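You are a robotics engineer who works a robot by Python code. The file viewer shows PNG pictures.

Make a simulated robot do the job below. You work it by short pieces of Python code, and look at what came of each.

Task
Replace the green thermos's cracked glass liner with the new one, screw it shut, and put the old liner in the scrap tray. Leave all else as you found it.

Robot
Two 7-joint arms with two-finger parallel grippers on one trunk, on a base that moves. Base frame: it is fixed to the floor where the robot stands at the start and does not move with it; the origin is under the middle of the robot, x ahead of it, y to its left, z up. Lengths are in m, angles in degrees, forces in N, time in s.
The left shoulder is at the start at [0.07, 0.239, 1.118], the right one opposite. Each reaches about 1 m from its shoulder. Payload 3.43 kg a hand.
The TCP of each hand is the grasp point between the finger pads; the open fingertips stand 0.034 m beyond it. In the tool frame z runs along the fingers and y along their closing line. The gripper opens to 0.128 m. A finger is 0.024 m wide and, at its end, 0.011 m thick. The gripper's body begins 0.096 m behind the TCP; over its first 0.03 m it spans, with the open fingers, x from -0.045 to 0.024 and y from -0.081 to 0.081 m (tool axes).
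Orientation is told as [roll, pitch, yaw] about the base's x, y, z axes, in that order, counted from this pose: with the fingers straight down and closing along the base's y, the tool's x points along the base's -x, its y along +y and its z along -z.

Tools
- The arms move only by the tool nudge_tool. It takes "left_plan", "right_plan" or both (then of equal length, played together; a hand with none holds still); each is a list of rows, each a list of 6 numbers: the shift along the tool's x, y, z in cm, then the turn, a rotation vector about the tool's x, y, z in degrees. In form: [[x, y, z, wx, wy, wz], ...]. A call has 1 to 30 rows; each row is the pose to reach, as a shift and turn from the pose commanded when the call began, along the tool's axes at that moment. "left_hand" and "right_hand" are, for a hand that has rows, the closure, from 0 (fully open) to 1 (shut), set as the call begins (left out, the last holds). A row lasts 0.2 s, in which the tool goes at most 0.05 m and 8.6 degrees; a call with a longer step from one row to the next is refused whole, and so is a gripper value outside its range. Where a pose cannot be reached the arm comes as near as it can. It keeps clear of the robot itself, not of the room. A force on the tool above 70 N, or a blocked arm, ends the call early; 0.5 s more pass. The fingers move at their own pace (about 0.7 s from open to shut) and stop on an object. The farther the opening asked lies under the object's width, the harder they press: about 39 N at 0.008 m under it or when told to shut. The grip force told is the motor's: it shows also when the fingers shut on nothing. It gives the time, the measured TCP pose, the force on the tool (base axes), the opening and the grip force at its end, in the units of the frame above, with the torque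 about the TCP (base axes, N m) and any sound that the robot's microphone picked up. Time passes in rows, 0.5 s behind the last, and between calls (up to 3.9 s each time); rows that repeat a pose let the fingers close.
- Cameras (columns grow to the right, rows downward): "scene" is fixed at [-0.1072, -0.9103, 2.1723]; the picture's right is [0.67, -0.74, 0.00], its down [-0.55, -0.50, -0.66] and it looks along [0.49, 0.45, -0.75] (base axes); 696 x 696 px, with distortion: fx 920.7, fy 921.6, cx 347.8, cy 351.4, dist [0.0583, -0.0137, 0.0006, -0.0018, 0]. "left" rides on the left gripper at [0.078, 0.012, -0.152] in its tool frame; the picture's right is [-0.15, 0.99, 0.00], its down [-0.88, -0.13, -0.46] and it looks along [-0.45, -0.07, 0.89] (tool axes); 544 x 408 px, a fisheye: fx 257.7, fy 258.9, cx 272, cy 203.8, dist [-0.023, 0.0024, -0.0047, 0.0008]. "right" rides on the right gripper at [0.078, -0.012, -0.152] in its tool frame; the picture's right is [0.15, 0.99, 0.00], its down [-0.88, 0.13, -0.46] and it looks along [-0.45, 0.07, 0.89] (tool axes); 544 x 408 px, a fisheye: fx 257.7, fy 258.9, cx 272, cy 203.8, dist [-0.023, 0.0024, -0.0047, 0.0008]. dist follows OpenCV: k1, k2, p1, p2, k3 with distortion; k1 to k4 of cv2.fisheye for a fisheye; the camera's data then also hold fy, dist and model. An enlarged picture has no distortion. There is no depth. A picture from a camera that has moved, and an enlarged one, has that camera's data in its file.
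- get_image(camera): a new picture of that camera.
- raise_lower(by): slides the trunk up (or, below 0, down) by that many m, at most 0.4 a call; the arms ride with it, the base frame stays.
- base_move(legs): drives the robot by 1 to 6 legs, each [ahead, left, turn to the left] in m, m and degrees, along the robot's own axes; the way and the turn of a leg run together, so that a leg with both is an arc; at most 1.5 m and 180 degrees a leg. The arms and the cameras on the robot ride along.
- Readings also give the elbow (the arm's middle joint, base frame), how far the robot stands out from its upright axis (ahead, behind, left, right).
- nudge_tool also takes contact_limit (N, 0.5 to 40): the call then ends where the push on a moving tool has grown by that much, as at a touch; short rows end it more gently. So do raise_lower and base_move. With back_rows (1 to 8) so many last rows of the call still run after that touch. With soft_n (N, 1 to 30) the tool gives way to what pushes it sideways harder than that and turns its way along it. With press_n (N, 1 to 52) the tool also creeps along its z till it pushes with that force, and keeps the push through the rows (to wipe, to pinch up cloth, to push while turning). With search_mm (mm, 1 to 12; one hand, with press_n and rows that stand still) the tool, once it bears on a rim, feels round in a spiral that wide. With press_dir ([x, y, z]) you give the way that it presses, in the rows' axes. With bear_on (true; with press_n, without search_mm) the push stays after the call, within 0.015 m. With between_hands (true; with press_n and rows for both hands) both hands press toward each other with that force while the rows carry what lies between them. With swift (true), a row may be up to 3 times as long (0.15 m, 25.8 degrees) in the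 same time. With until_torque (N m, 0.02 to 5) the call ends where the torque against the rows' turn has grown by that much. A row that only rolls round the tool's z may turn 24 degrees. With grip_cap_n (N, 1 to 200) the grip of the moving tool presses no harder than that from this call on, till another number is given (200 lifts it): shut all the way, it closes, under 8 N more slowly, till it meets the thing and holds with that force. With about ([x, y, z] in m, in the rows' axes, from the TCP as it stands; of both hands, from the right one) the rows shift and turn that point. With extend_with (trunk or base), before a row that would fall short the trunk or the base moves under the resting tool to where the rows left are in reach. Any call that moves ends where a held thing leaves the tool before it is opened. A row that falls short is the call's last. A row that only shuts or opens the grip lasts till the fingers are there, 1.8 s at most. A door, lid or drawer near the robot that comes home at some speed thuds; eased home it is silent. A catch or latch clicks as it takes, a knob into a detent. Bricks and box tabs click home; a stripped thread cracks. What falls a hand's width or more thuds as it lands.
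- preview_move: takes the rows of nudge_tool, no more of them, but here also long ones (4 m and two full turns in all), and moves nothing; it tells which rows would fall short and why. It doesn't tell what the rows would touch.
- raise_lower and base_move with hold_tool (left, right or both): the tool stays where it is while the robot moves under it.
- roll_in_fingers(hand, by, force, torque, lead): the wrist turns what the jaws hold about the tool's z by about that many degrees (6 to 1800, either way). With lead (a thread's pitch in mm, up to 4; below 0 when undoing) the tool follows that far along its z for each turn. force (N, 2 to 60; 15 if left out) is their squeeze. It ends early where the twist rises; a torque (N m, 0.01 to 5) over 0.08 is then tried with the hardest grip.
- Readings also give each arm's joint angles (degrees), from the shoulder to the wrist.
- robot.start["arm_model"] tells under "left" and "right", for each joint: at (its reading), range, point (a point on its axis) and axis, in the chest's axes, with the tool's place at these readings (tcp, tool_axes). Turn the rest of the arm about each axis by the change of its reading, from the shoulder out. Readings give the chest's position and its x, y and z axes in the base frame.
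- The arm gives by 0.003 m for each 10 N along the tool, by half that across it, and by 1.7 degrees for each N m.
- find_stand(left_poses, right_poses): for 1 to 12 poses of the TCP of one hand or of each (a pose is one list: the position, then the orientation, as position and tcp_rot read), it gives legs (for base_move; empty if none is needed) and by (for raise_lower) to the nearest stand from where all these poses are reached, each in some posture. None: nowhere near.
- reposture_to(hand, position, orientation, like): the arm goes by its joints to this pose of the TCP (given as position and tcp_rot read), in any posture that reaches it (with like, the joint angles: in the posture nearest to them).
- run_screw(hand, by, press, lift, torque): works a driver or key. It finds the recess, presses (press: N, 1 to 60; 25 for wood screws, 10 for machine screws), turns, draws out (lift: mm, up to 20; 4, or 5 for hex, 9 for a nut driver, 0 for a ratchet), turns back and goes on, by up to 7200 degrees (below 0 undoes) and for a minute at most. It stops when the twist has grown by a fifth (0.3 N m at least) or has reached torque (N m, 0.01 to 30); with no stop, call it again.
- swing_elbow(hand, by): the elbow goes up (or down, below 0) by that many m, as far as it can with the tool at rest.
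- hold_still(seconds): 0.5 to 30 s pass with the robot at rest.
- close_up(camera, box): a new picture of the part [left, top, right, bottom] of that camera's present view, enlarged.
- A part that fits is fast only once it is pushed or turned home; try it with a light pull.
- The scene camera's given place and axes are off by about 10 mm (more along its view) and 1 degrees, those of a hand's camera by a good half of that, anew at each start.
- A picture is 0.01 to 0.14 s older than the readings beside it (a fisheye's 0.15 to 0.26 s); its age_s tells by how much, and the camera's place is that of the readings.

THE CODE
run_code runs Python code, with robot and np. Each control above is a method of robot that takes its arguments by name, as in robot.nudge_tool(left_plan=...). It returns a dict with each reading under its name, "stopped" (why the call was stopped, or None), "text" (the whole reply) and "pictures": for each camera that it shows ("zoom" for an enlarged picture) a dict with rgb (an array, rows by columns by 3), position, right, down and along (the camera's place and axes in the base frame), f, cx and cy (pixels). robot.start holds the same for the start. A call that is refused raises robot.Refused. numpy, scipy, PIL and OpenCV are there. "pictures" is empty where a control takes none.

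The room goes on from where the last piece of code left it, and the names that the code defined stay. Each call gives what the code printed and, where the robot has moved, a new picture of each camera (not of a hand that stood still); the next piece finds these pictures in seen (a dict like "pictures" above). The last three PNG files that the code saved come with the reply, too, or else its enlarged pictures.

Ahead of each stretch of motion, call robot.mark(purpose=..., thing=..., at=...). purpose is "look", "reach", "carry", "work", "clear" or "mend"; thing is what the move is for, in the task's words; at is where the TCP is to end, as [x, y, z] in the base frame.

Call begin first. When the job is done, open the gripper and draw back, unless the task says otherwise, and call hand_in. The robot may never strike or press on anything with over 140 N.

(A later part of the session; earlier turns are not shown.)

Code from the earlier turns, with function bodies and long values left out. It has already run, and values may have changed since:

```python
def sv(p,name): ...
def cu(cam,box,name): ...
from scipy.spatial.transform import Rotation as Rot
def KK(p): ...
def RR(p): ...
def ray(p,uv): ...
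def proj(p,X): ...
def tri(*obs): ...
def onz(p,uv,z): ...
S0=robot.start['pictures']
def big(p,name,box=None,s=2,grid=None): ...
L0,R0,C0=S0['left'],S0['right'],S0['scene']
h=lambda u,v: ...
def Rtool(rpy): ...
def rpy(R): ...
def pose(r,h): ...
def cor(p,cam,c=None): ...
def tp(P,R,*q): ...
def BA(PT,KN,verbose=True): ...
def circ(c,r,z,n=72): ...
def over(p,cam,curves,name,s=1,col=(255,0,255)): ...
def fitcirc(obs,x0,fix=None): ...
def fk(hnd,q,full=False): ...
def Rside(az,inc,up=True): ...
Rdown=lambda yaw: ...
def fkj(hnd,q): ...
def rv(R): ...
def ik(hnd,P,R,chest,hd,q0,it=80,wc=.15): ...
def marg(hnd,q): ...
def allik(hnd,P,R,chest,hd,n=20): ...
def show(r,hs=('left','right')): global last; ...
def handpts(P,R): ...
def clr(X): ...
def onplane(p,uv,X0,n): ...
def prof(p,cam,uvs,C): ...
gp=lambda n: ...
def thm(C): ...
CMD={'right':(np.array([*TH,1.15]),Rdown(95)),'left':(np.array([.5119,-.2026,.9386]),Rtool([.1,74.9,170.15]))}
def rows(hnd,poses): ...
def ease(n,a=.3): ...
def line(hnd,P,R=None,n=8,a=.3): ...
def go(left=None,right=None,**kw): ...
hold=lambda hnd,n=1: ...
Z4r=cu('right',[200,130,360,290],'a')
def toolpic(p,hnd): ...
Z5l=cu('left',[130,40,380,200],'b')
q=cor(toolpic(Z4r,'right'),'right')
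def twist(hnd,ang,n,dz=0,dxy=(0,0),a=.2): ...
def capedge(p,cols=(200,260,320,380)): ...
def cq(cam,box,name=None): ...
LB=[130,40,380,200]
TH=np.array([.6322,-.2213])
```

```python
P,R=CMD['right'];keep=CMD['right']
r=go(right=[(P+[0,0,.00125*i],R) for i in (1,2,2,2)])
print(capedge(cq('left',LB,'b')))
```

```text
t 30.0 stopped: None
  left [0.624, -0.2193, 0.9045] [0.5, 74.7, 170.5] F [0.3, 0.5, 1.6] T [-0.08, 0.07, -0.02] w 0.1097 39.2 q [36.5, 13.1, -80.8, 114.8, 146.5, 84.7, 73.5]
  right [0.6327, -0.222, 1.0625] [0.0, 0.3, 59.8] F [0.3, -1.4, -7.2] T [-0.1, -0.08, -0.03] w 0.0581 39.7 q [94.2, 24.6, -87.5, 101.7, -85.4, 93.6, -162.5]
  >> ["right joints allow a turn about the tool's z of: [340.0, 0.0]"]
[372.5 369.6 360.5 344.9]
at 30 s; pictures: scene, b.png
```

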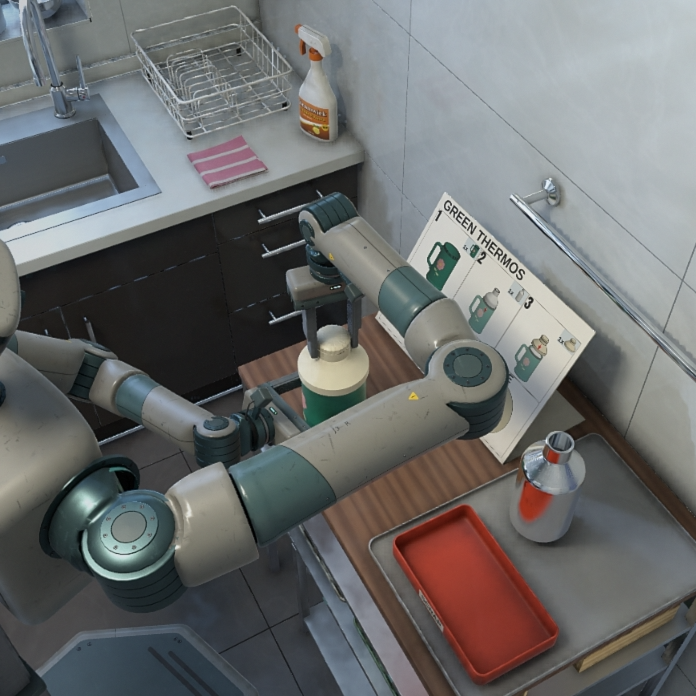

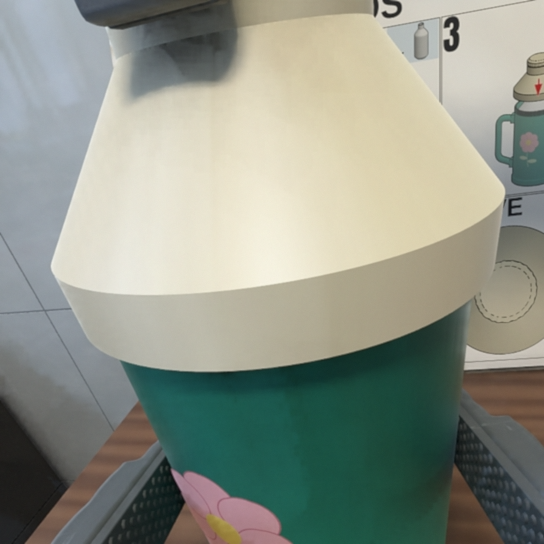

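```python
P,R=CMD['right']
r=go(right=[(np.array([*TH,1.0625]),R)]*2,right_hand=.4)
r=go(right=twist('right',-325,18,dz=-.001,a=.15))
r=go(right=hold('right'),right_hand=1)
print(capedge(cq('left',LB)))
r=go(right=twist('right',325,18,dz=.0038+.002,a=.15))
print(capedge(cq('left',LB,'b')));cq('right',[200,110,360,270],'a');
```

```text
t 30.7 stopped: None
  left [0.6226, -0.2196, 0.9049] [0.0, 74.9, 170.1] F [-1.6, 1.0, 0.1] T [-0.03, 0.02, -0.02] w 0.1097 38.8 q [36.4, 13.1, -80.9, 114.6, 146.3, 84.6, 73.5]
  right [0.6316, -0.2191, 1.0629] [0.0, -0.3, 59.7] F [-0.6, -0.8, 0.4] T [0.02, -0.01, 0.01] w 0.077 0.1 q [94.2, 24.8, -87.4, 101.8, -85.6, 93.3, -162.5]
  >> ["right joints allow a turn about the tool's z of: [340.0, 0.0]"]
t 34.9 stopped: None
  left [0.6227, -0.2196, 0.9049] [0.0, 74.9, 170.1] F [-0.6, 0.3, -0.1] T [0.0, -0.08, 0.0] w 0.1097 38.9 q [36.3, 13.1, -81.0, 114.4, 146.2, 84.4, 73.7]
  right [0.6321, -0.2222, 1.0619] [0.1, -0.1, 94.9] F [0.1, 0.0, 0.5] T [-0.02, 0.0, 0.02] w 0.077 0.0 q [104.0, 24.3, -101.4, 101.9, -78.7, 81.8, 160.8]
  >> ["right joints allow a turn about the tool's z of: [10.0, -330.0]"]
t 35.9 stopped: None
  left [0.6229, -0.2196, 0.905] [0.2, 74.9, 170.2] F [-0.7, 0.4, -0.3] T [-0.04, -0.04, 0.01] w 0.1097 39.0 q [36.4, 13.1, -81.0, 114.4, 146.2, 84.4, 73.8]
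  right [0.6317, -0.2221, 1.0621] [0.1, 0.0, 94.8] F [-1.2, -1.1, 0.4] T [-0.04, 0.01, 0.0] w 0.0576 39.0 q [104.0, 24.2, -101.5, 101.8, -78.6, 82.0, 160.8]
  >> ["right joints allow a turn about the tool's z of: [10.0, -330.0]"]
[372.  369.3 360.1 344.6]
t 40.0 stopped: None
  left [0.6234, -0.2202, 0.9055] [0.6, 74.7, 170.8] F [2.3, 0.5, 2.4] T [-0.06, 0.11, -0.02] w 0.1097 39.0 q [36.5, 13.0, -80.7, 114.7, 146.6, 84.7, 73.5]
  right [0.6328, -0.2221, 1.065] [0.2, 0.3, 60.2] F [-1.5, -0.7, -5.1] T [-0.04, -0.05, -0.04] w 0.0576 38.6 q [94.2, 24.7, -86.9, 101.5, -85.3, 94.1, -163.0]
  >> ["right joints allow a turn about the tool's z of: [340.0, 0.0]"]
[359.  353.1 344.  330.9]
at 40 s; pictures: scene, right, b.png, a.png
```

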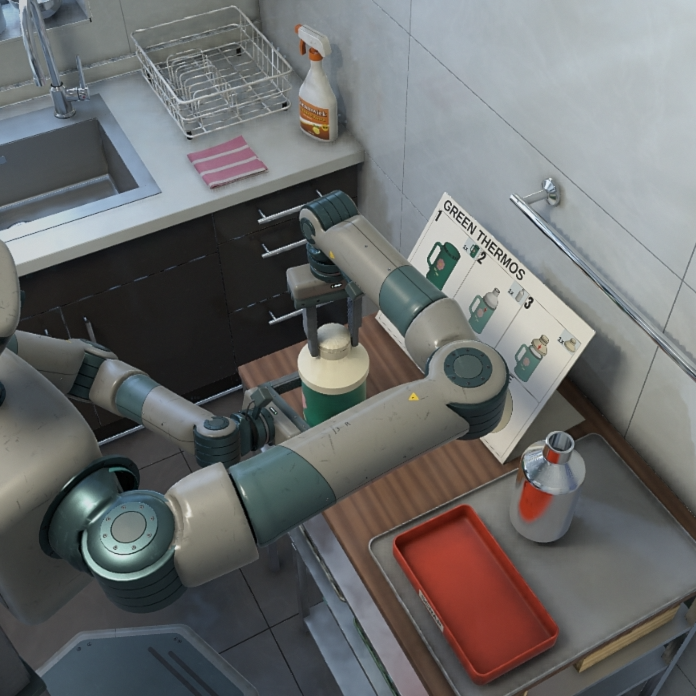

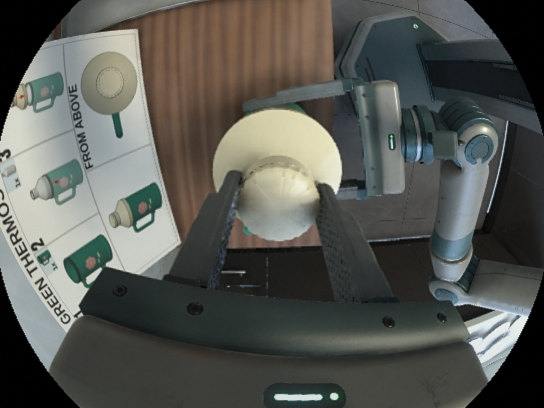

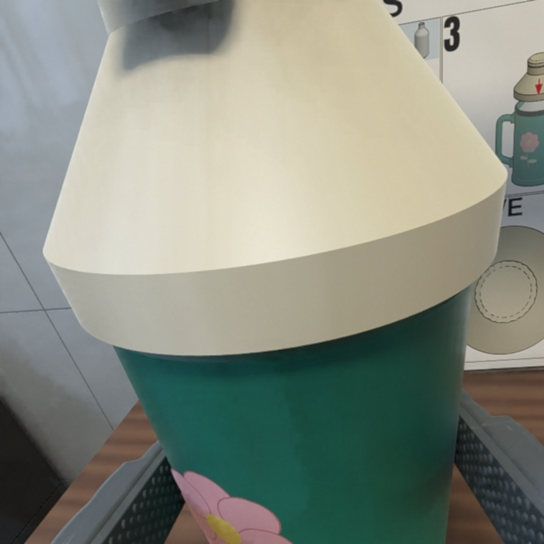

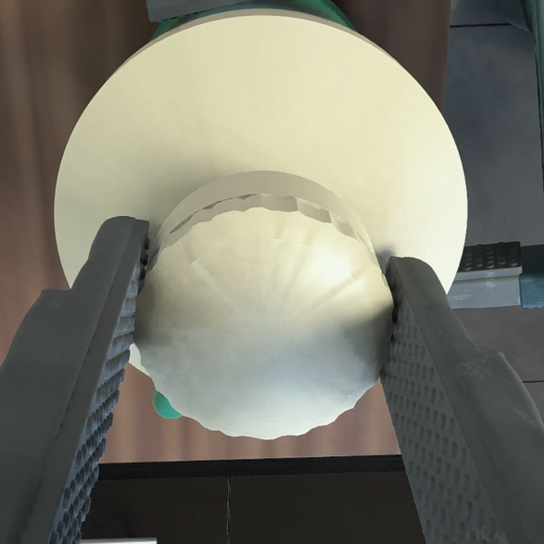

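```python
P,R=CMD['right']
r=go(right=[(np.array([*TH,1.0655]),R)]*2,right_hand=.4)
r=go(right=twist('right',-325,18,dz=-.0005,a=.15))
r=go(right=hold('right'),right_hand=1)
print(capedge(cq('left',LB)))
r=go(right=twist('right',175,11,dz=.002+.002,a=.18))
print(capedge(cq('left',LB,'b')))
if r['right_contact_force'][2]<-2.5:
    r=go(right=twist('right',150,10,dz=.0018,a=.18))
    print(capedge(cq('left',LB,'b')))
cq('right',[200,110,360,270],'a');
```

```text
t 40.8 stopped: None
  left [0.6242, -0.2196, 0.9049] [0.0, 75.0, 170.1] F [-0.5, 0.0, 0.3] T [-0.05, -0.05, -0.07] w 0.1097 38.6 q [36.4, 13.1, -80.9, 114.6, 146.2, 84.6, 73.6]
  right [0.6332, -0.2219, 1.0651] [0.1, -0.3, 60.2] F [0.0, -0.1, -0.5] T [-0.02, -0.03, 0.01] w 0.0767 0.1 q [94.1, 24.9, -86.8, 101.7, -85.5, 93.7, -163.0]
  >> ["right joints allow a turn about the tool's z of: [340.0, 0.0]"]
t 45.0 stopped: None
  left [0.6242, -0.2196, 0.9049] [0.0, 75.0, 170.1] F [-2.2, 0.0, 0.2] T [-0.01, -0.01, -0.01] w 0.1097 38.6 q [36.3, 13.1, -81.0, 114.4, 146.1, 84.4, 73.7]
  right [0.6329, -0.2214, 1.0647] [0.1, -0.1, 94.8] F [0.8, 0.8, -0.8] T [0.04, 0.04, -0.02] w 0.0767 0.0 q [104.2, 24.1, -101.1, 101.8, -78.5, 82.4, 160.9]
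  >> ["right joints allow a turn about the tool's z of: [10.0, -330.0]"]
t 45.9 stopped: None
  left [0.6242, -0.2196, 0.9049] [0.0, 75.0, 170.1] F [-0.3, -0.5, -0.3] T [-0.02, -0.03, 0.0] w 0.1097 39.2 q [36.4, 13.1, -81.0, 114.4, 146.1, 84.4, 73.8]
  right [0.6329, -0.2214, 1.0647] [0.1, -0.1, 94.8] F [-0.3, 0.1, -0.2] T [0.0, -0.06, 0.0] w 0.0578 38.5 q [104.2, 24.1, -101.0, 101.8, -78.4, 82.4, 160.9]
  >> ["right joints allow a turn about the tool's z of: [10.0, -330.0]"]
[359.6 353.  343.9 331. ]
t 48.7 stopped: None
  left [0.6243, -0.2196, 0.9049] [0.0, 75.0, 170.1] F [-0.3, -1.1, 0.0] T [-0.02, 0.02, 0.06] w 0.1097 39.0 q [36.4, 13.1, -81.0, 114.4, 146.1, 84.4, 73.7]
  right [0.6332, -0.2207, 1.0683] [-0.2, 0.0, -90.1] F [-0.1, 1.1, -1.3] T [0.05, 0.02, 0.03] w 0.0578 39.3 q [97.4, 24.9, -91.2, 101.7, -83.2, 90.3, -13.2]
  >> ["right joints allow a turn about the tool's z of: [190.0, -150.0]"]
[339.9 335.7 327.  316.7]
at 49 s; pictures: scene, right, b.png, a.png
```

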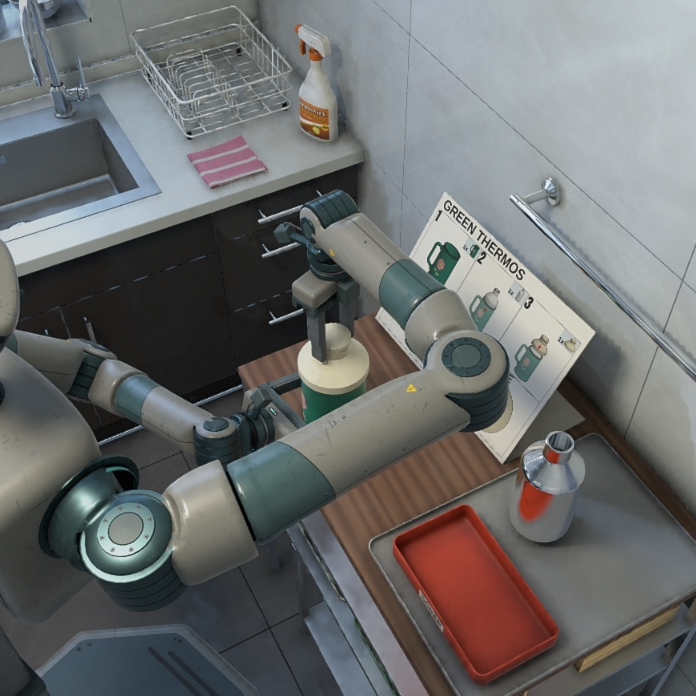

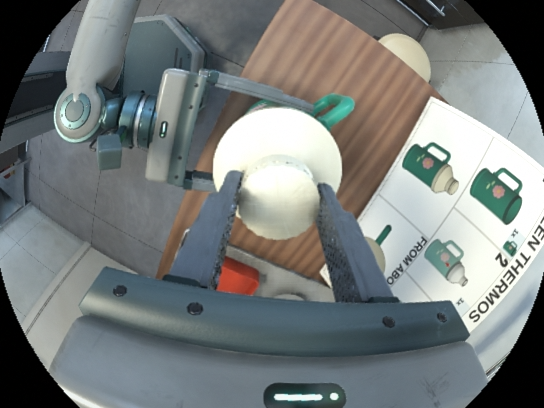

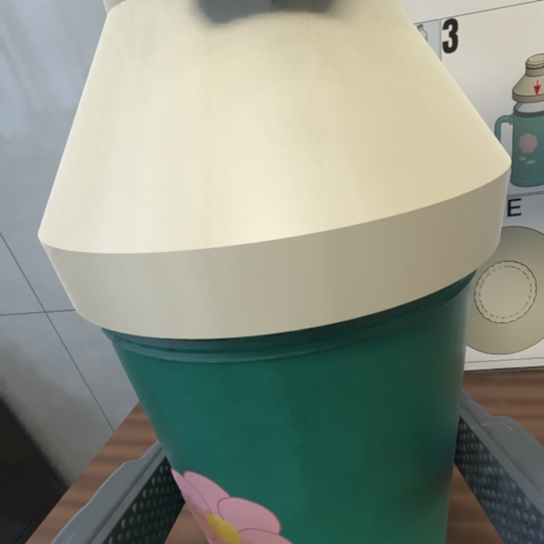

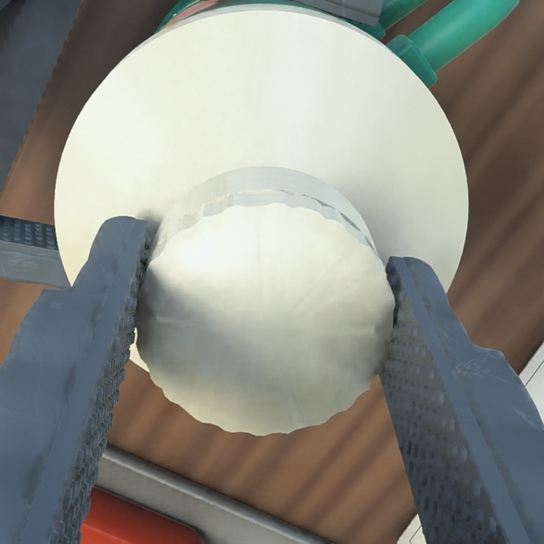

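```python
Cs=cor(C0,'scene')
e=onz(Cs,[(376,538),(515,469),(590,434)],.812);print(e)
SP=np.array([.655,-.382]);d=(e[1]-e[0])[:2];d/=np.linalg.norm(d);w=SP-e[0][:2];print('to tray edge',d[0]*w[1]-d[1]*w[0])
freeCMD=CMD['right'];Zfree_l=cq('left',LB);Zfree_r=cq('right',[200,110,360,270])
robot.mark(purpose='carry',thing="thermos's screw top",at=[*SP.tolist(),.89])
P,R=CMD['right']
r=go(right=[(P+[0,0,.004*i],R) for i in range(1,4)],contact_limit=5)
if not r['stopped']:
    r=go(right=line('right',[*TH,1.15],None,5))
cq('left',[120,5,400,285],'b');
```

```text
[[ 0.5047 -0.4258  0.812 ]
 [ 0.7694 -0.5219  0.812 ]
 [ 0.9209 -0.5807  0.812 ]]
to tray edge 0.09246503116405325
t 49.8 stopped: None
  left [0.6243, -0.2196, 0.9049] [0.0, 75.0, 170.1] F [-1.1, -0.5, 0.0] T [0.03, -0.06, -0.01] w 0.1097 38.9 q [36.3, 13.1, -81.0, 114.4, 146.1, 84.4, 73.8]
  right [0.6322, -0.2221, 1.0801] [-0.1, -0.1, -90.1] F [0.7, -0.3, 0.1] T [0.01, -0.02, 0.03] w 0.0578 38.7 q [98.3, 24.7, -90.7, 101.3, -82.3, 91.3, -13.3]
  >> ["right joints allow a turn about the tool's z of: [190.0, -150.0]"]
t 51.2 stopped: None
  left [0.6243, -0.2196, 0.9049] [0.0, 75.0, 170.1] F [-0.5, -0.3, 0.0] T [-0.04, -0.06, 0.03] w 0.1097 38.9 q [36.3, 13.1, -81.0, 114.3, 146.1, 84.3, 73.8]
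  right [0.6321, -0.2217, 1.1482] [0.0, -0.1, -90.0] F [0.2, 0.3, -0.5] T [-0.02, -0.03, -0.04] w 0.0578 38.7 q [103.9, 24.1, -88.2, 98.6, -76.5, 95.5, -14.7]
  >> ["right joints allow a turn about the tool's z of: [210.0, -150.0]"]
at 51 s; pictures: scene, right, b.png
```

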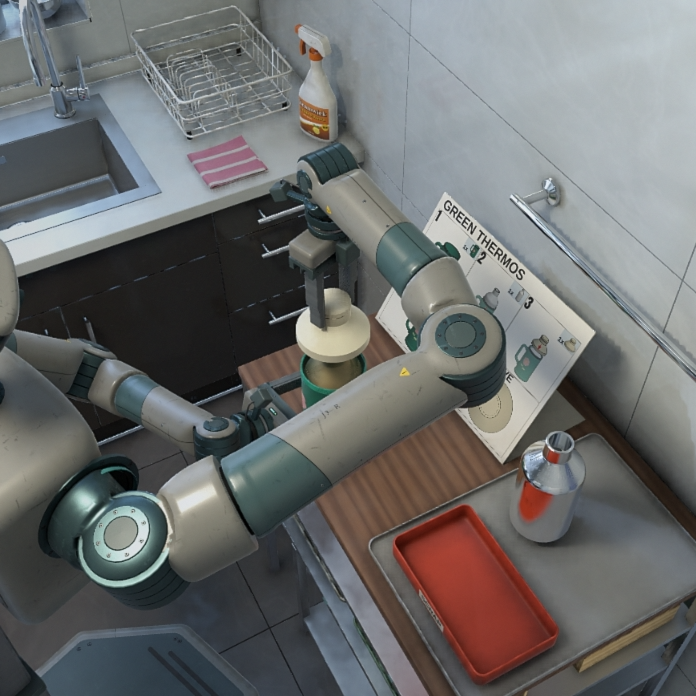

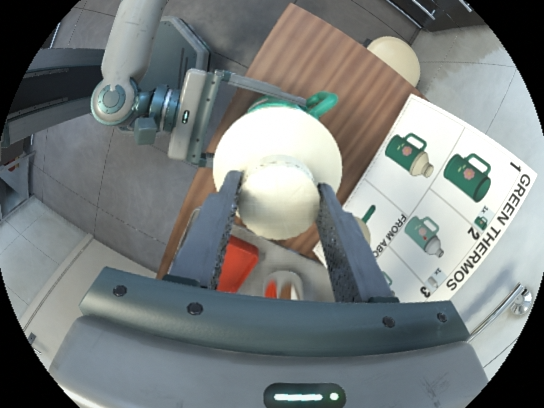

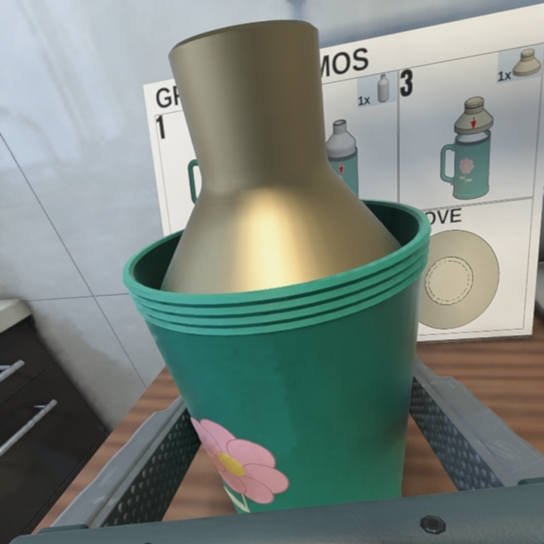

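```python
Zold_l=cq('left',[120,5,400,285])
def curve(hnd,wps,R=None,step=.035,rad=.05,a=.25,n=None,rs=(0,1)):
    P0,R0_=CMD[hnd];R=R0_ if R is None else R;W=[P0]+[np.array(w,float) for w in wps];pts=[W[0]]
    for i in range(1,len(W)-1):
        u,v=W[i-1]-W[i],W[i+1]-W[i];lu,lv=np.linalg.norm(u),np.linalg.norm(v)
        rr=rad[i-1] if np.ndim(rad) else rad
        A=W[i]+u/lu*min(rr,lu*(1 if i==1 else .5));B=W[i]+v/lv*min(rr,lv*(1 if i==len(W)-2 else .5))
        pts+=[(1-t)**2*A+2*t*(1-t)*W[i]+t*t*B for t in np.linspace(0,1,20)]
    pts=np.array(pts+[W[-1]]);s=np.r_[0,np.cumsum(np.linalg.norm(np.diff(pts,axis=0),axis=1))]
    w=Rot.from_matrix(R0_.T@R).as_rotvec()
    if n is None:n=int(np.ceil(max(s[-1]/step,np.degrees(np.linalg.norm(w))/8.3/(rs[1]-rs[0]))/(1-a)))
    return [(np.array([np.interp(k*s[-1],s,pts[:,j]) for j in range(3)]),R0_@Rot.from_rotvec(w*np.clip((k-rs[0])/(rs[1]-rs[0]),0,1)).as_matrix()) for k in ease(n,a)]
def down(dz,step=.002,lim=3):
    P,R=CMD['right'];n=int(round(dz/step))
    return go(right=[(P-[0,0,step*i],R) for i in range(1,n+1)],contact_limit=lim)
SP=np.array([.655,-.387])
r=go(right=curve('right',[[*SP,1.15],[*SP,.902]],rad=.07,step=.042))
if not r['stopped']: r=down(.024)
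```

```text
t 54.2 stopped: None
  left [0.6242, -0.2199, 0.9049] [0.0, 75.0, 170.1] F [0.0, 0.2, -0.7] T [-0.02, -0.04, 0.06] w 0.1097 38.4 q [36.3, 13.1, -81.0, 114.4, 146.1, 84.5, 73.7]
  right [0.6546, -0.3867, 0.9007] [0.0, -0.1, -90.0] F [-0.6, 0.3, -1.1] T [-0.04, 0.01, -0.03] w 0.0578 38.6 q [83.0, 42.4, -96.8, 101.2, -97.7, 79.8, -30.1]
  >> ["right joints allow a turn about the tool's z of: [200.0, -140.0]"]
t 56.7 stopped: stopped in row 10 (right hand): the force on the tool changed by as much as was asked; the commanded pose now lies on the row's line, as far along as the tool got
  left [0.6242, -0.2199, 0.9049] [0.0, 75.0, 170.1] F [-0.7, 1.4, 0.5] T [0.03, -0.06, 0.01] w 0.1097 39.1 q [36.4, 13.1, -81.0, 114.4, 146.1, 84.4, 73.7]
  right [0.6551, -0.3867, 0.8869] [0.1, -0.1, -90.0] F [-0.8, 0.9, 0.6] T [-0.03, -0.03, 0.0] w 0.0578 38.7 q [81.7, 41.9, -97.0, 100.3, -98.8, 78.8, -30.3]
  >> ["right joints allow a turn about the tool's z of: [200.0, -140.0]", "stopped in row 10 (right hand): the force on the tool changed by as much as was asked; the commanded pose now lies on the row's line, as far along as the tool got"]
at 57 s; pictures: scene, right, 078_zoom.png
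```

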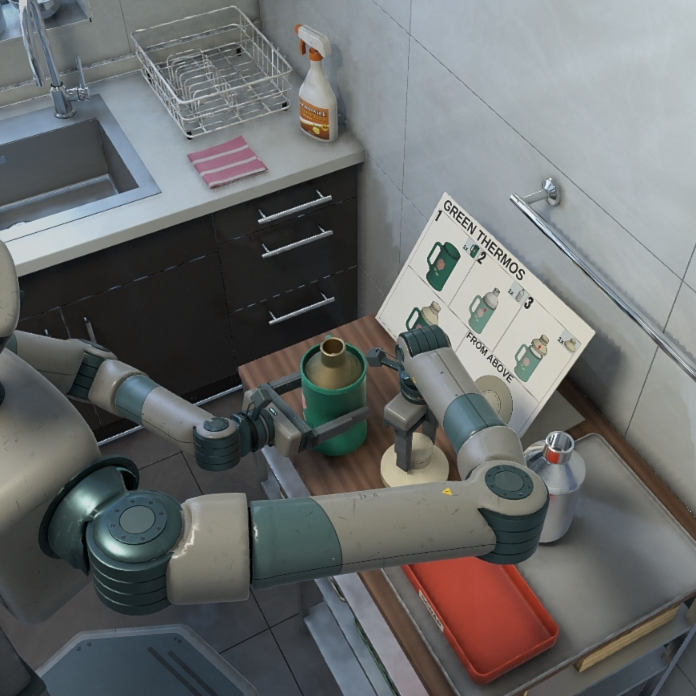

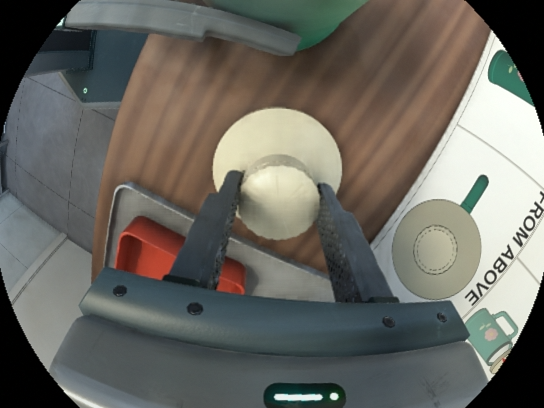

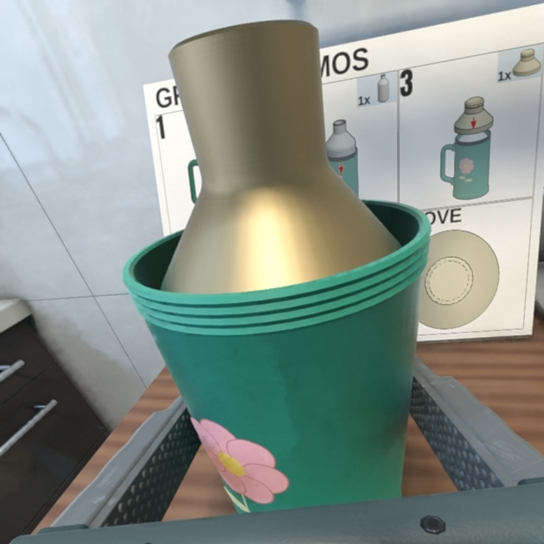

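```python
capP=CMD['right'][0].copy()
Z6s=cq('scene',[275,325,395,445])
over(Z6s,'scene',[circ(TH,.021,1.032),circ(TH,.057,.982),circ(TH,.053,.982)],'a.png')
over(Zold_l,'left',[circ(TH,.021,1.032),circ(TH,.021,1.003),circ(TH,.057,.982),circ(TH,.053,.982)],'b.png',2)
```

```text
at 57 s; pictures: a.png, b.png
```

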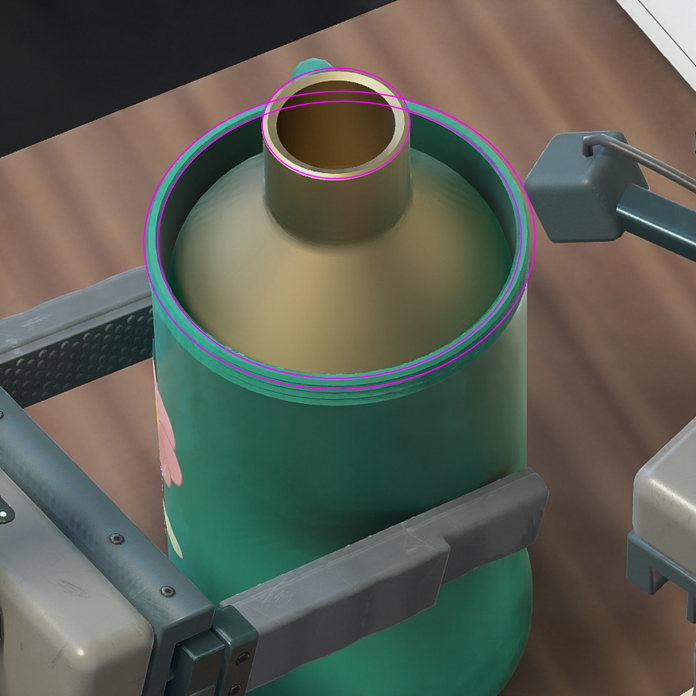

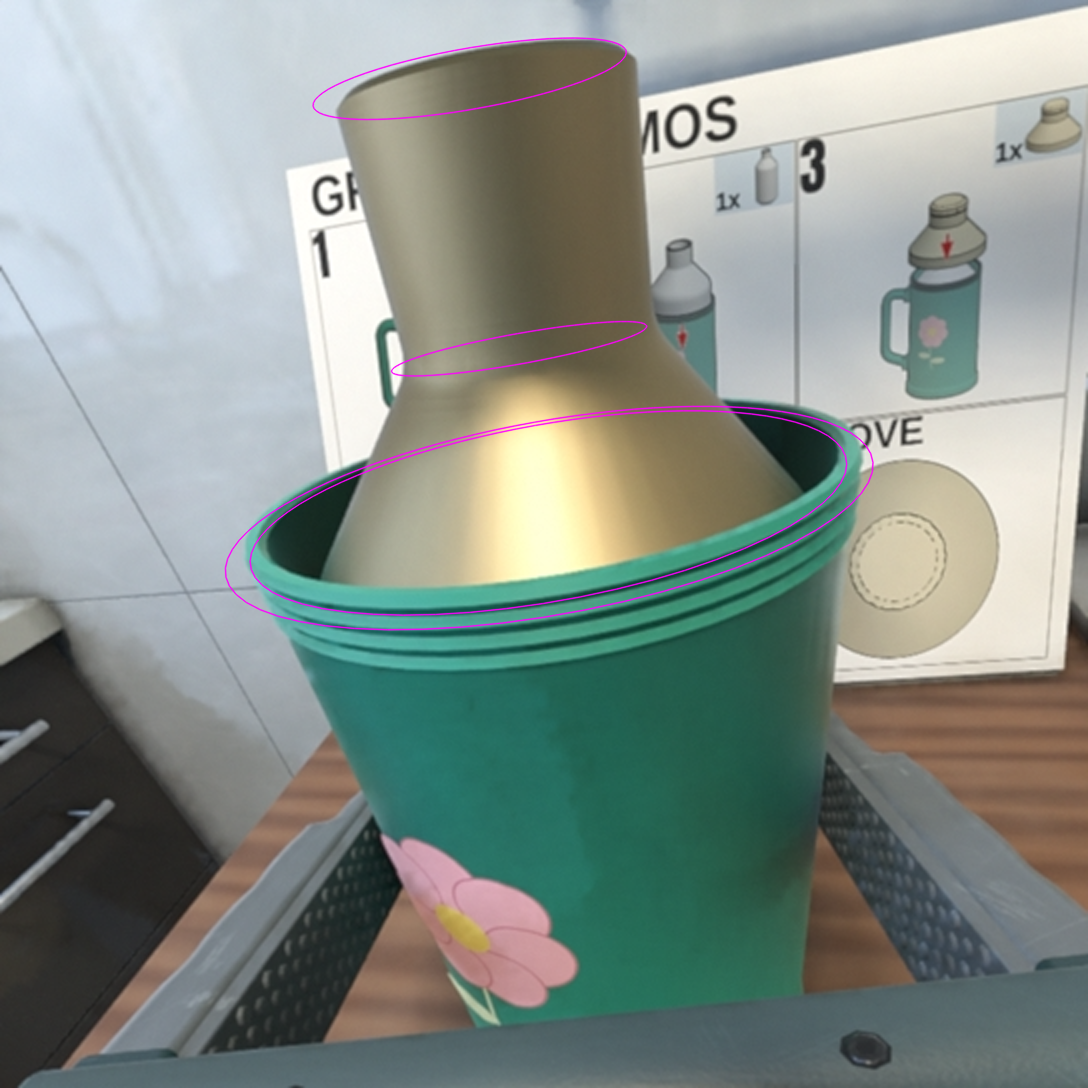

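```python
robot.mark(purpose='clear',thing="thermos's screw top",at=capP.tolist())
r=go(right=hold('right'),right_hand=.38)
OL=TH+[0,-.0006]
robot.mark(purpose='reach',thing='cracked glass liner',at=[*OL.tolist(),1.041])
r=go(right=curve('right',[[capP[0]-.003,capP[1],1.07],[OL[0],OL[1]-.05,1.065],[*OL,1.041]],Rdown(-90),rad=[.1,.04],step=.042))
Z7r=cq('right',[200,110,360,270],'a');cq('left',[120,5,400,285],'b');
```

```text
t 57.3 stopped: None
  left [0.6242, -0.2199, 0.9049] [0.0, 75.0, 170.1] F [0.3, 1.3, -0.4] T [-0.02, -0.08, 0.02] w 0.1097 39.4 q [36.4, 13.1, -81.0, 114.4, 146.1, 84.4, 73.7]
  right [0.655, -0.3887, 0.8867] [0.0, 0.0, -90.0] F [-0.7, 0.2, -0.3] T [0.0, 0.03, 0.01] w 0.0799 0.0 q [81.7, 42.0, -97.0, 100.3, -98.7, 78.8, -30.4]
  >> ["right joints allow a turn about the tool's z of: [200.0, -140.0]"]
t 60.0 stopped: None
  left [0.6243, -0.2199, 0.9049] [0.0, 75.0, 170.1] F [-0.6, -1.1, 0.5] T [-0.01, -0.05, 0.04] w 0.1097 39.1 q [36.5, 13.0, -80.9, 114.6, 146.3, 84.6, 73.5]
  right [0.6324, -0.2233, 1.0425] [0.0, -0.2, -90.0] F [-0.1, -0.1, -0.4] T [0.01, 0.03, 0.03] w 0.0799 0.1 q [94.3, 24.9, -90.8, 102.0, -86.2, 90.3, -12.8]
  >> ["right joints allow a turn about the tool's z of: [180.0, -150.0]"]
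at 60 s; pictures: scene, right, a.png, b.png
```

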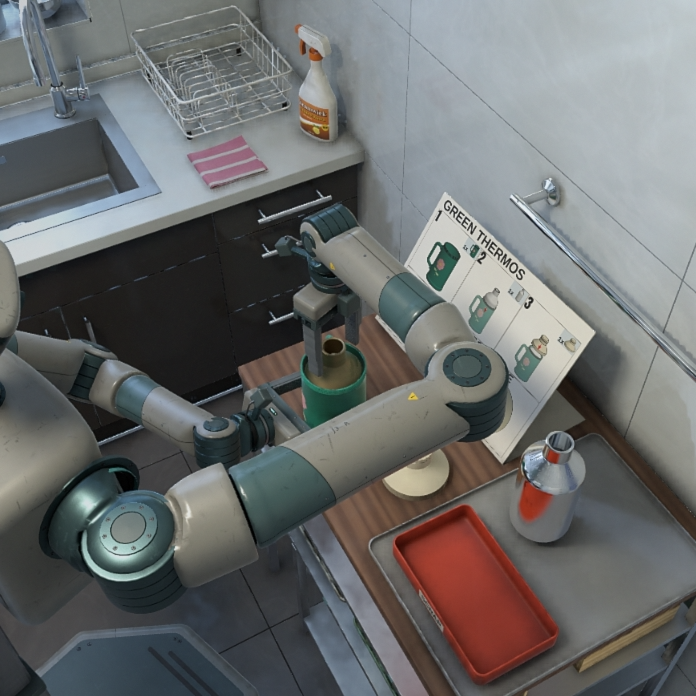

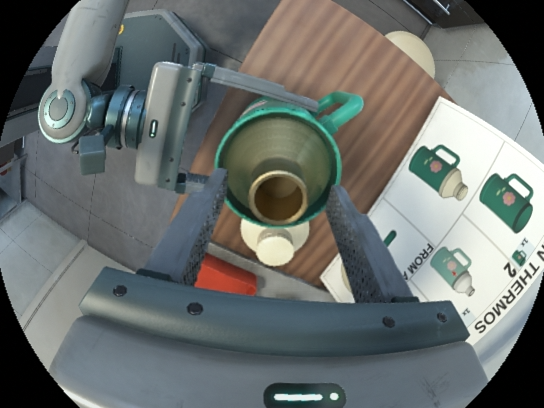

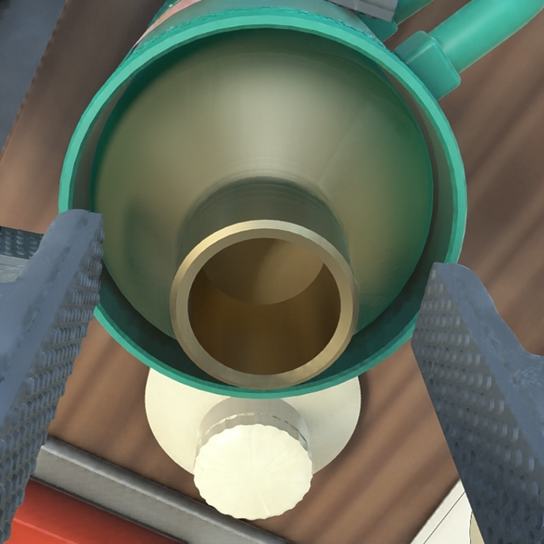

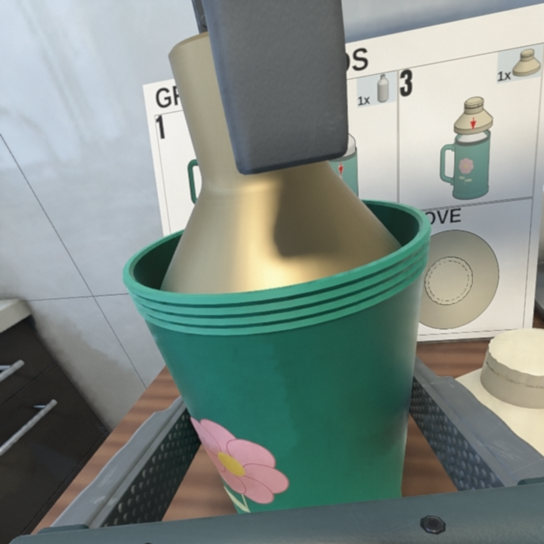

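```python
tz=toolpic(Z7r,'right')
nk,_=fitcirc([('right',tz,[(170,303),(358,303),(264,220),(264,388)])],[0,0,.01,.021],{3:.021});print(nk,_)
rim,_=fitcirc([('right',tz,[(59,195),(467,200),(262,398),(262,15),(110,335),(400,347)])],[0,0,.06,.056],{3:.056});print(rim,_)
print(fitcirc([('right',tz,[(70,195),(456,200),(262,26)])],[0,0,.06,.053],{2:rim[2]}))
P,R=CMD['right'];print('casing axis (cmd frame)',P+R@rim[:3],'neck',P+R@nk[:3])
CAS=(P+R@rim[:3])[:2]
assert np.hypot(*nk[:2])<.002
r=go(right=hold('right'),right_hand=1,grip_cap_n=15)
oldP=CMD['right'][0].copy()
Z8r=cq('right',[200,110,360,270],'a')
TRAY=np.mean([gp(k) for k in('tray FL','tray FR','tray BL','tray BR')],0);print(TRAY)
robot.mark(purpose='carry',thing='cracked glass liner',at=[*TRAY[:2].tolist(),1.04])
r=go(right=[(P+[0,0,.004*i],R) for i in range(1,4)],contact_limit=8)
if not r['stopped']:
    r=go(right=line('right',[*OL,1.245],None,8))
Z8l=cq('left',[120,5,400,285],'b');Z8r2=cq('right',[200,60,360,220],'c')
```

```text
[ 0.0021 -0.0007  0.0144  0.021 ] 6.0647273602932456e-05
[ 0.0031 -0.0002  0.0629  0.056 ] 0.00037398456202602376
(array([ 0.0028, -0.0001,  0.0629,  0.0534]), np.float64(1.0856038290540937e-12))
casing axis (cmd frame) [ 0.632  -0.2188  0.9781] neck [ 0.6315 -0.2198  1.0266]
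Traceback (most recent call last):
  File "code30", line 8, in <module>
    assert np.hypot(*nk[:2])<.002
           ^^^^^^^^^^^^^^^^^^^^^^
AssertionError
at 60 s; pictures: none, as the robot has not moved
```

```python
OL=np.array([.632,-.2205])
r=go(right=[(np.array([*OL,1.039]),R)]*6,right_hand=1,grip_cap_n=15)
P,R=CMD['right'];oldP=pose(r,'right')[0]
Z8r=cq('right',[200,110,360,270],'a')
TRAY=np.mean([gp(k) for k in('tray FL','tray FR','tray BL','tray BR')],0);print(TRAY)
assert r['right_gripper_force']>10 and r['right_grip_width']>.035
robot.mark(purpose='carry',thing='cracked glass liner',at=[*TRAY[:2].tolist(),1.04])
r=go(right=[(P+[0,0,.004*i],R) for i in range(1,4)],contact_limit=8)
if not r['stopped']:
    r=go(right=line('right',[*OL,1.24],None,8))
Z8l=cq('left',[120,5,400,285],'b');Z8r2=cq('right',[200,110,360,270],'c')
```

```text
t 61.8 stopped: None
  left [0.6243, -0.2199, 0.9049] [0.0, 75.0, 170.1] F [0.2, -1.8, 0.6] T [-0.06, -0.07, -0.02] w 0.1097 39.0 q [36.5, 13.1, -80.9, 114.6, 146.3, 84.6, 73.5]
  right [0.6315, -0.2209, 1.0397] [-0.3, 0.2, -90.0] F [-0.6, 0.2, -0.5] T [-0.03, 0.0, 0.02] w 0.0478 0.0 q [94.1, 24.8, -90.7, 101.9, -86.2, 90.2, -12.9]
  >> ["right joints allow a turn about the tool's z of: [180.0, -150.0]"]
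[ 0.5289 -0.6027  0.8415]
Traceback (most recent call last):
  File "code31", line 7, in <module>
    assert r['right_gripper_force']>10 and r['right_grip_width']>.035
           ^^^^^^^^^^^^^^^^^^^^^^^^^^^^^^^^^^^^^^^^^^^^^^^^^^^^^^^^^^
AssertionError
at 62 s; pictures: scene, right, a.png
```

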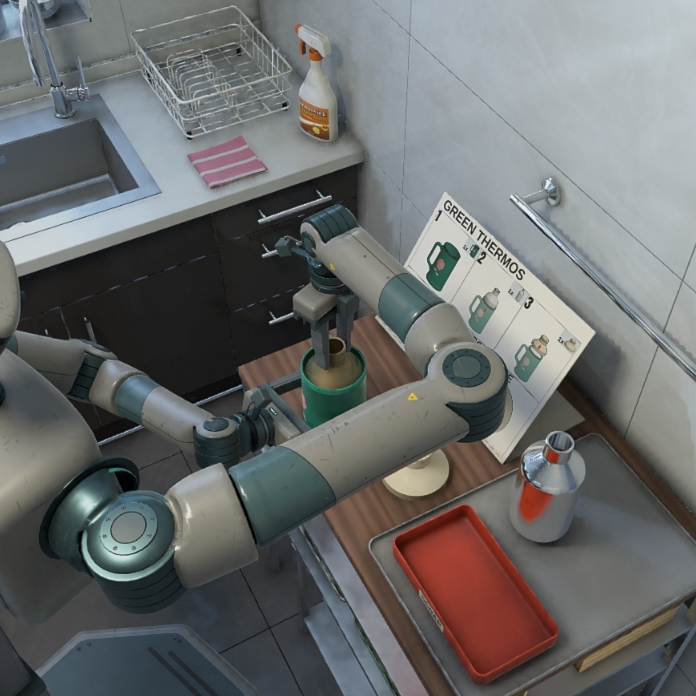

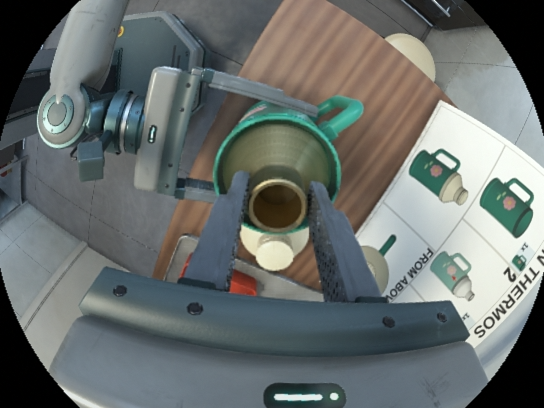

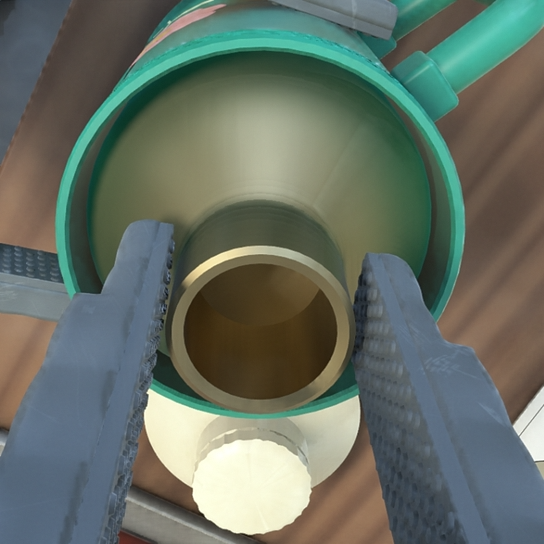

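```python
r=robot.hold_still(seconds=.5);show(r)
P,R=CMD['right'];oldP=pose(r,'right')[0]
Z8r=cq('right',[200,110,360,270],'a')
assert r['right_gripper_force']>10 and r['right_grip_width']>.035
robot.mark(purpose='carry',thing='cracked glass liner',at=[*TRAY[:2].tolist(),1.04])
r=go(right=[(P+[0,0,.004*i],R) for i in range(1,4)],contact_limit=8)
if not r['stopped']:
    r=go(right=line('right',[*OL,1.24],None,8))
Z8l=cq('left',[120,5,400,285],'b');Z8r2=cq('right',[200,110,360,270],'c')
```

```text
t 62.6 stopped: None
  left [0.6243, -0.2198, 0.9049] [0.0, 75.0, 170.1] F [0.0, -0.8, -0.6] T [-0.08, -0.03, -0.04] w 0.1097 38.8 q [36.5, 13.1, -80.9, 114.6, 146.3, 84.6, 73.5]
  right [0.6316, -0.2211, 1.0397] [-0.3, 0.3, -90.0] F [-0.7, 0.3, 0.5] T [0.01, -0.07, 0.01] w 0.0415 14.6 q [94.0, 24.9, -90.7, 101.9, -86.2, 90.1, -13.0]
t 63.9 stopped: None
  left [0.6244, -0.2197, 0.9049] [0.1, 75.0, 170.1] F [-0.3, -0.6, 1.0] T [-0.04, -0.09, 0.01] w 0.1097 39.0 q [36.5, 13.1, -80.9, 114.7, 146.3, 84.6, 73.5]
  right [0.6315, -0.2212, 1.0523] [-0.4, 0.0, -89.9] F [0.8, 1.2, -3.2] T [0.0, 0.04, 0.01] w 0.0414 14.5 q [94.9, 24.8, -90.0, 101.6, -85.0, 91.1, -13.2]
  >> ["right joints allow a turn about the tool's z of: [210.0, -150.0]"]
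t 66.1 stopped: None
  left [0.6243, -0.2196, 0.9049] [0.0, 75.0, 170.1] F [-0.5, 0.2, 0.3] T [-0.05, -0.04, -0.02] w 0.1097 39.1 q [36.3, 13.1, -81.0, 114.4, 146.1, 84.4, 73.8]
  right [0.6333, -0.2204, 1.2399] [-0.1, 0.0, -89.9] F [0.1, 0.7, -3.7] T [-0.03, -0.02, 0.0] w 0.0414 13.8 q [112.1, 22.2, -86.5, 91.6, -69.1, 100.7, -17.9]
  >> ["right joints allow a turn about the tool's z of: [220.0, -150.0]"]
at 66 s; pictures: scene, right, a.png, b.png, c.png
```

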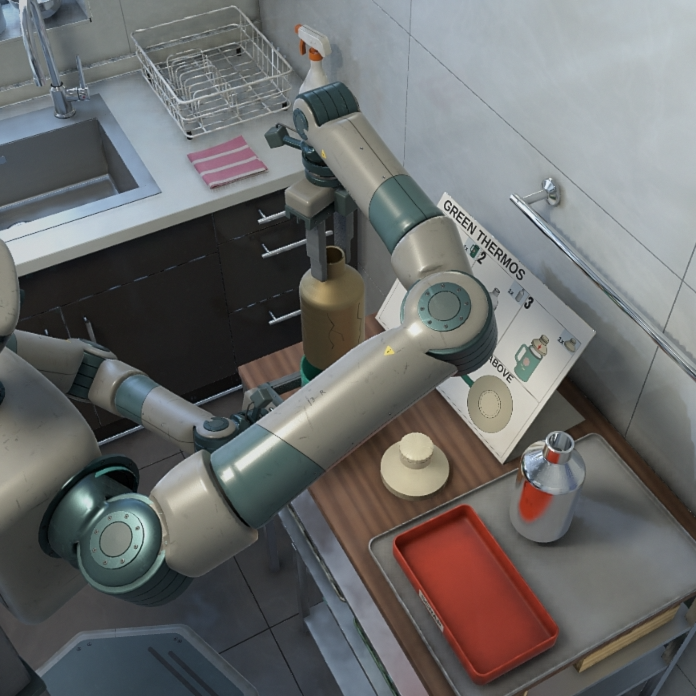

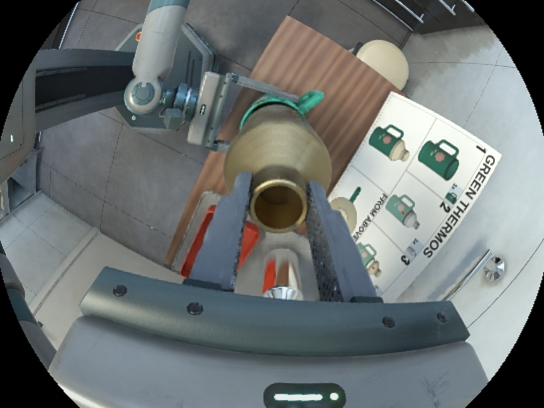

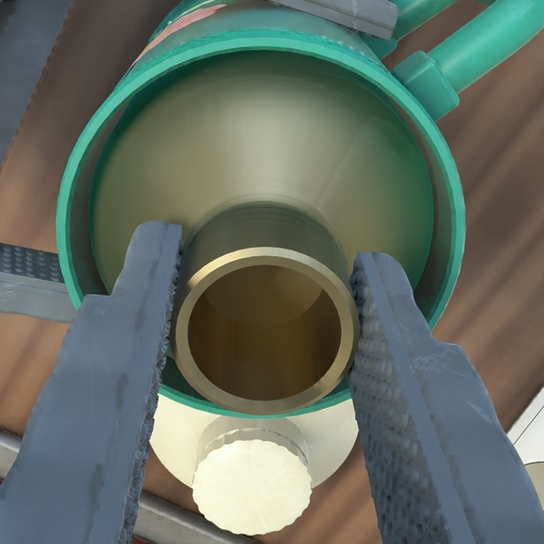

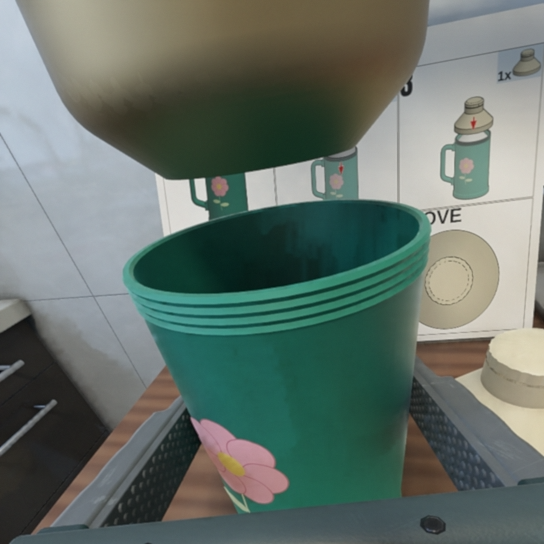

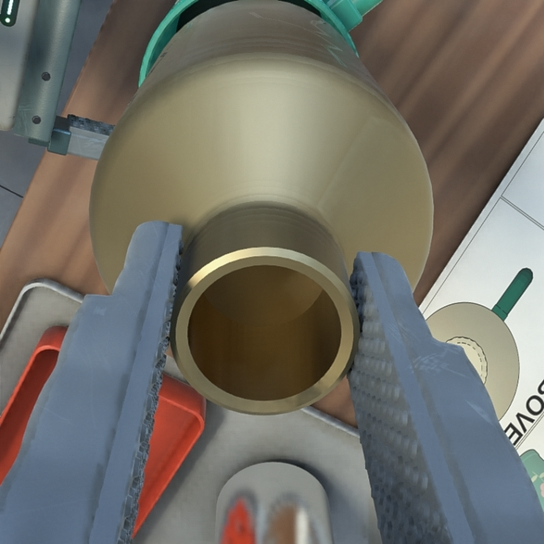

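```python
print(prof(Z8l,'left',[(165,180),(355,146),(75,122),(418,65),(20,0),(430,0),(123,272),(432,222)],TH))
r=go(right=curve('right',[[*TRAY[:2],1.24],[*TRAY[:2],1.062]],rad=.13,step=.04))
if not r['stopped']: r=down(.03,step=.0015,lim=3)
cq('left',[430,100,544,290],'b');Z9s=cq('scene',[275,325,395,445],'a')
```

```text
[[-0.0294  1.0055]
 [ 0.0312  1.0056]
 [-0.0463  1.0222]
 [ 0.0477  1.0215]
 [-0.0462  1.0446]
 [ 0.0494  1.0333]
 [-0.0518  0.9809]
 [ 0.0554  0.979 ]]
t 70.7 stopped: None
  left [0.6218, -0.22, 0.9051] [0.0, 75.0, 170.1] F [0.2, 0.9, 0.2] T [-0.05, -0.09, -0.01] w 0.1097 38.8 q [36.4, 13.2, -80.9, 114.4, 146.2, 84.3, 73.8]
  right [0.5285, -0.6038, 1.0609] [-0.1, 0.0, -89.9] F [0.8, -0.2, -3.5] T [0.02, -0.01, -0.01] w 0.0414 14.1 q [102.7, 76.1, -96.4, 117.7, -84.6, 93.7, -48.4]
  >> ["right joints allow a turn about the tool's z of: [220.0, -120.0]"]
t 74.5 stopped: stopped in row 17 (right hand): the force on the tool changed by as much as was asked; the commanded pose now lies on the row's line, as far along as the tool got
  left [0.6218, -0.2199, 0.9051] [0.0, 75.0, 170.1] F [-1.2, 0.3, 0.2] T [-0.04, -0.07, 0.02] w 0.1097 38.8 q [36.4, 13.2, -80.9, 114.4, 146.2, 84.3, 73.8]
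  right [0.529, -0.6018, 1.0421] [-0.1, -0.1, -89.9] F [-0.5, -0.4, -0.4] T [-0.09, 0.01, 0.03] w 0.0414 14.4 q [100.4, 76.2, -97.0, 118.1, -86.6, 91.5, -48.2]
  >> ["right joints allow a turn about the tool's z of: [220.0, -120.0]", "stopped in row 17 (right hand): the force on the tool changed by as much as was asked; the commanded pose now lies on the row's line, as far along as the tool got"]
at 75 s; pictures: scene, right, b.png, a.png
```

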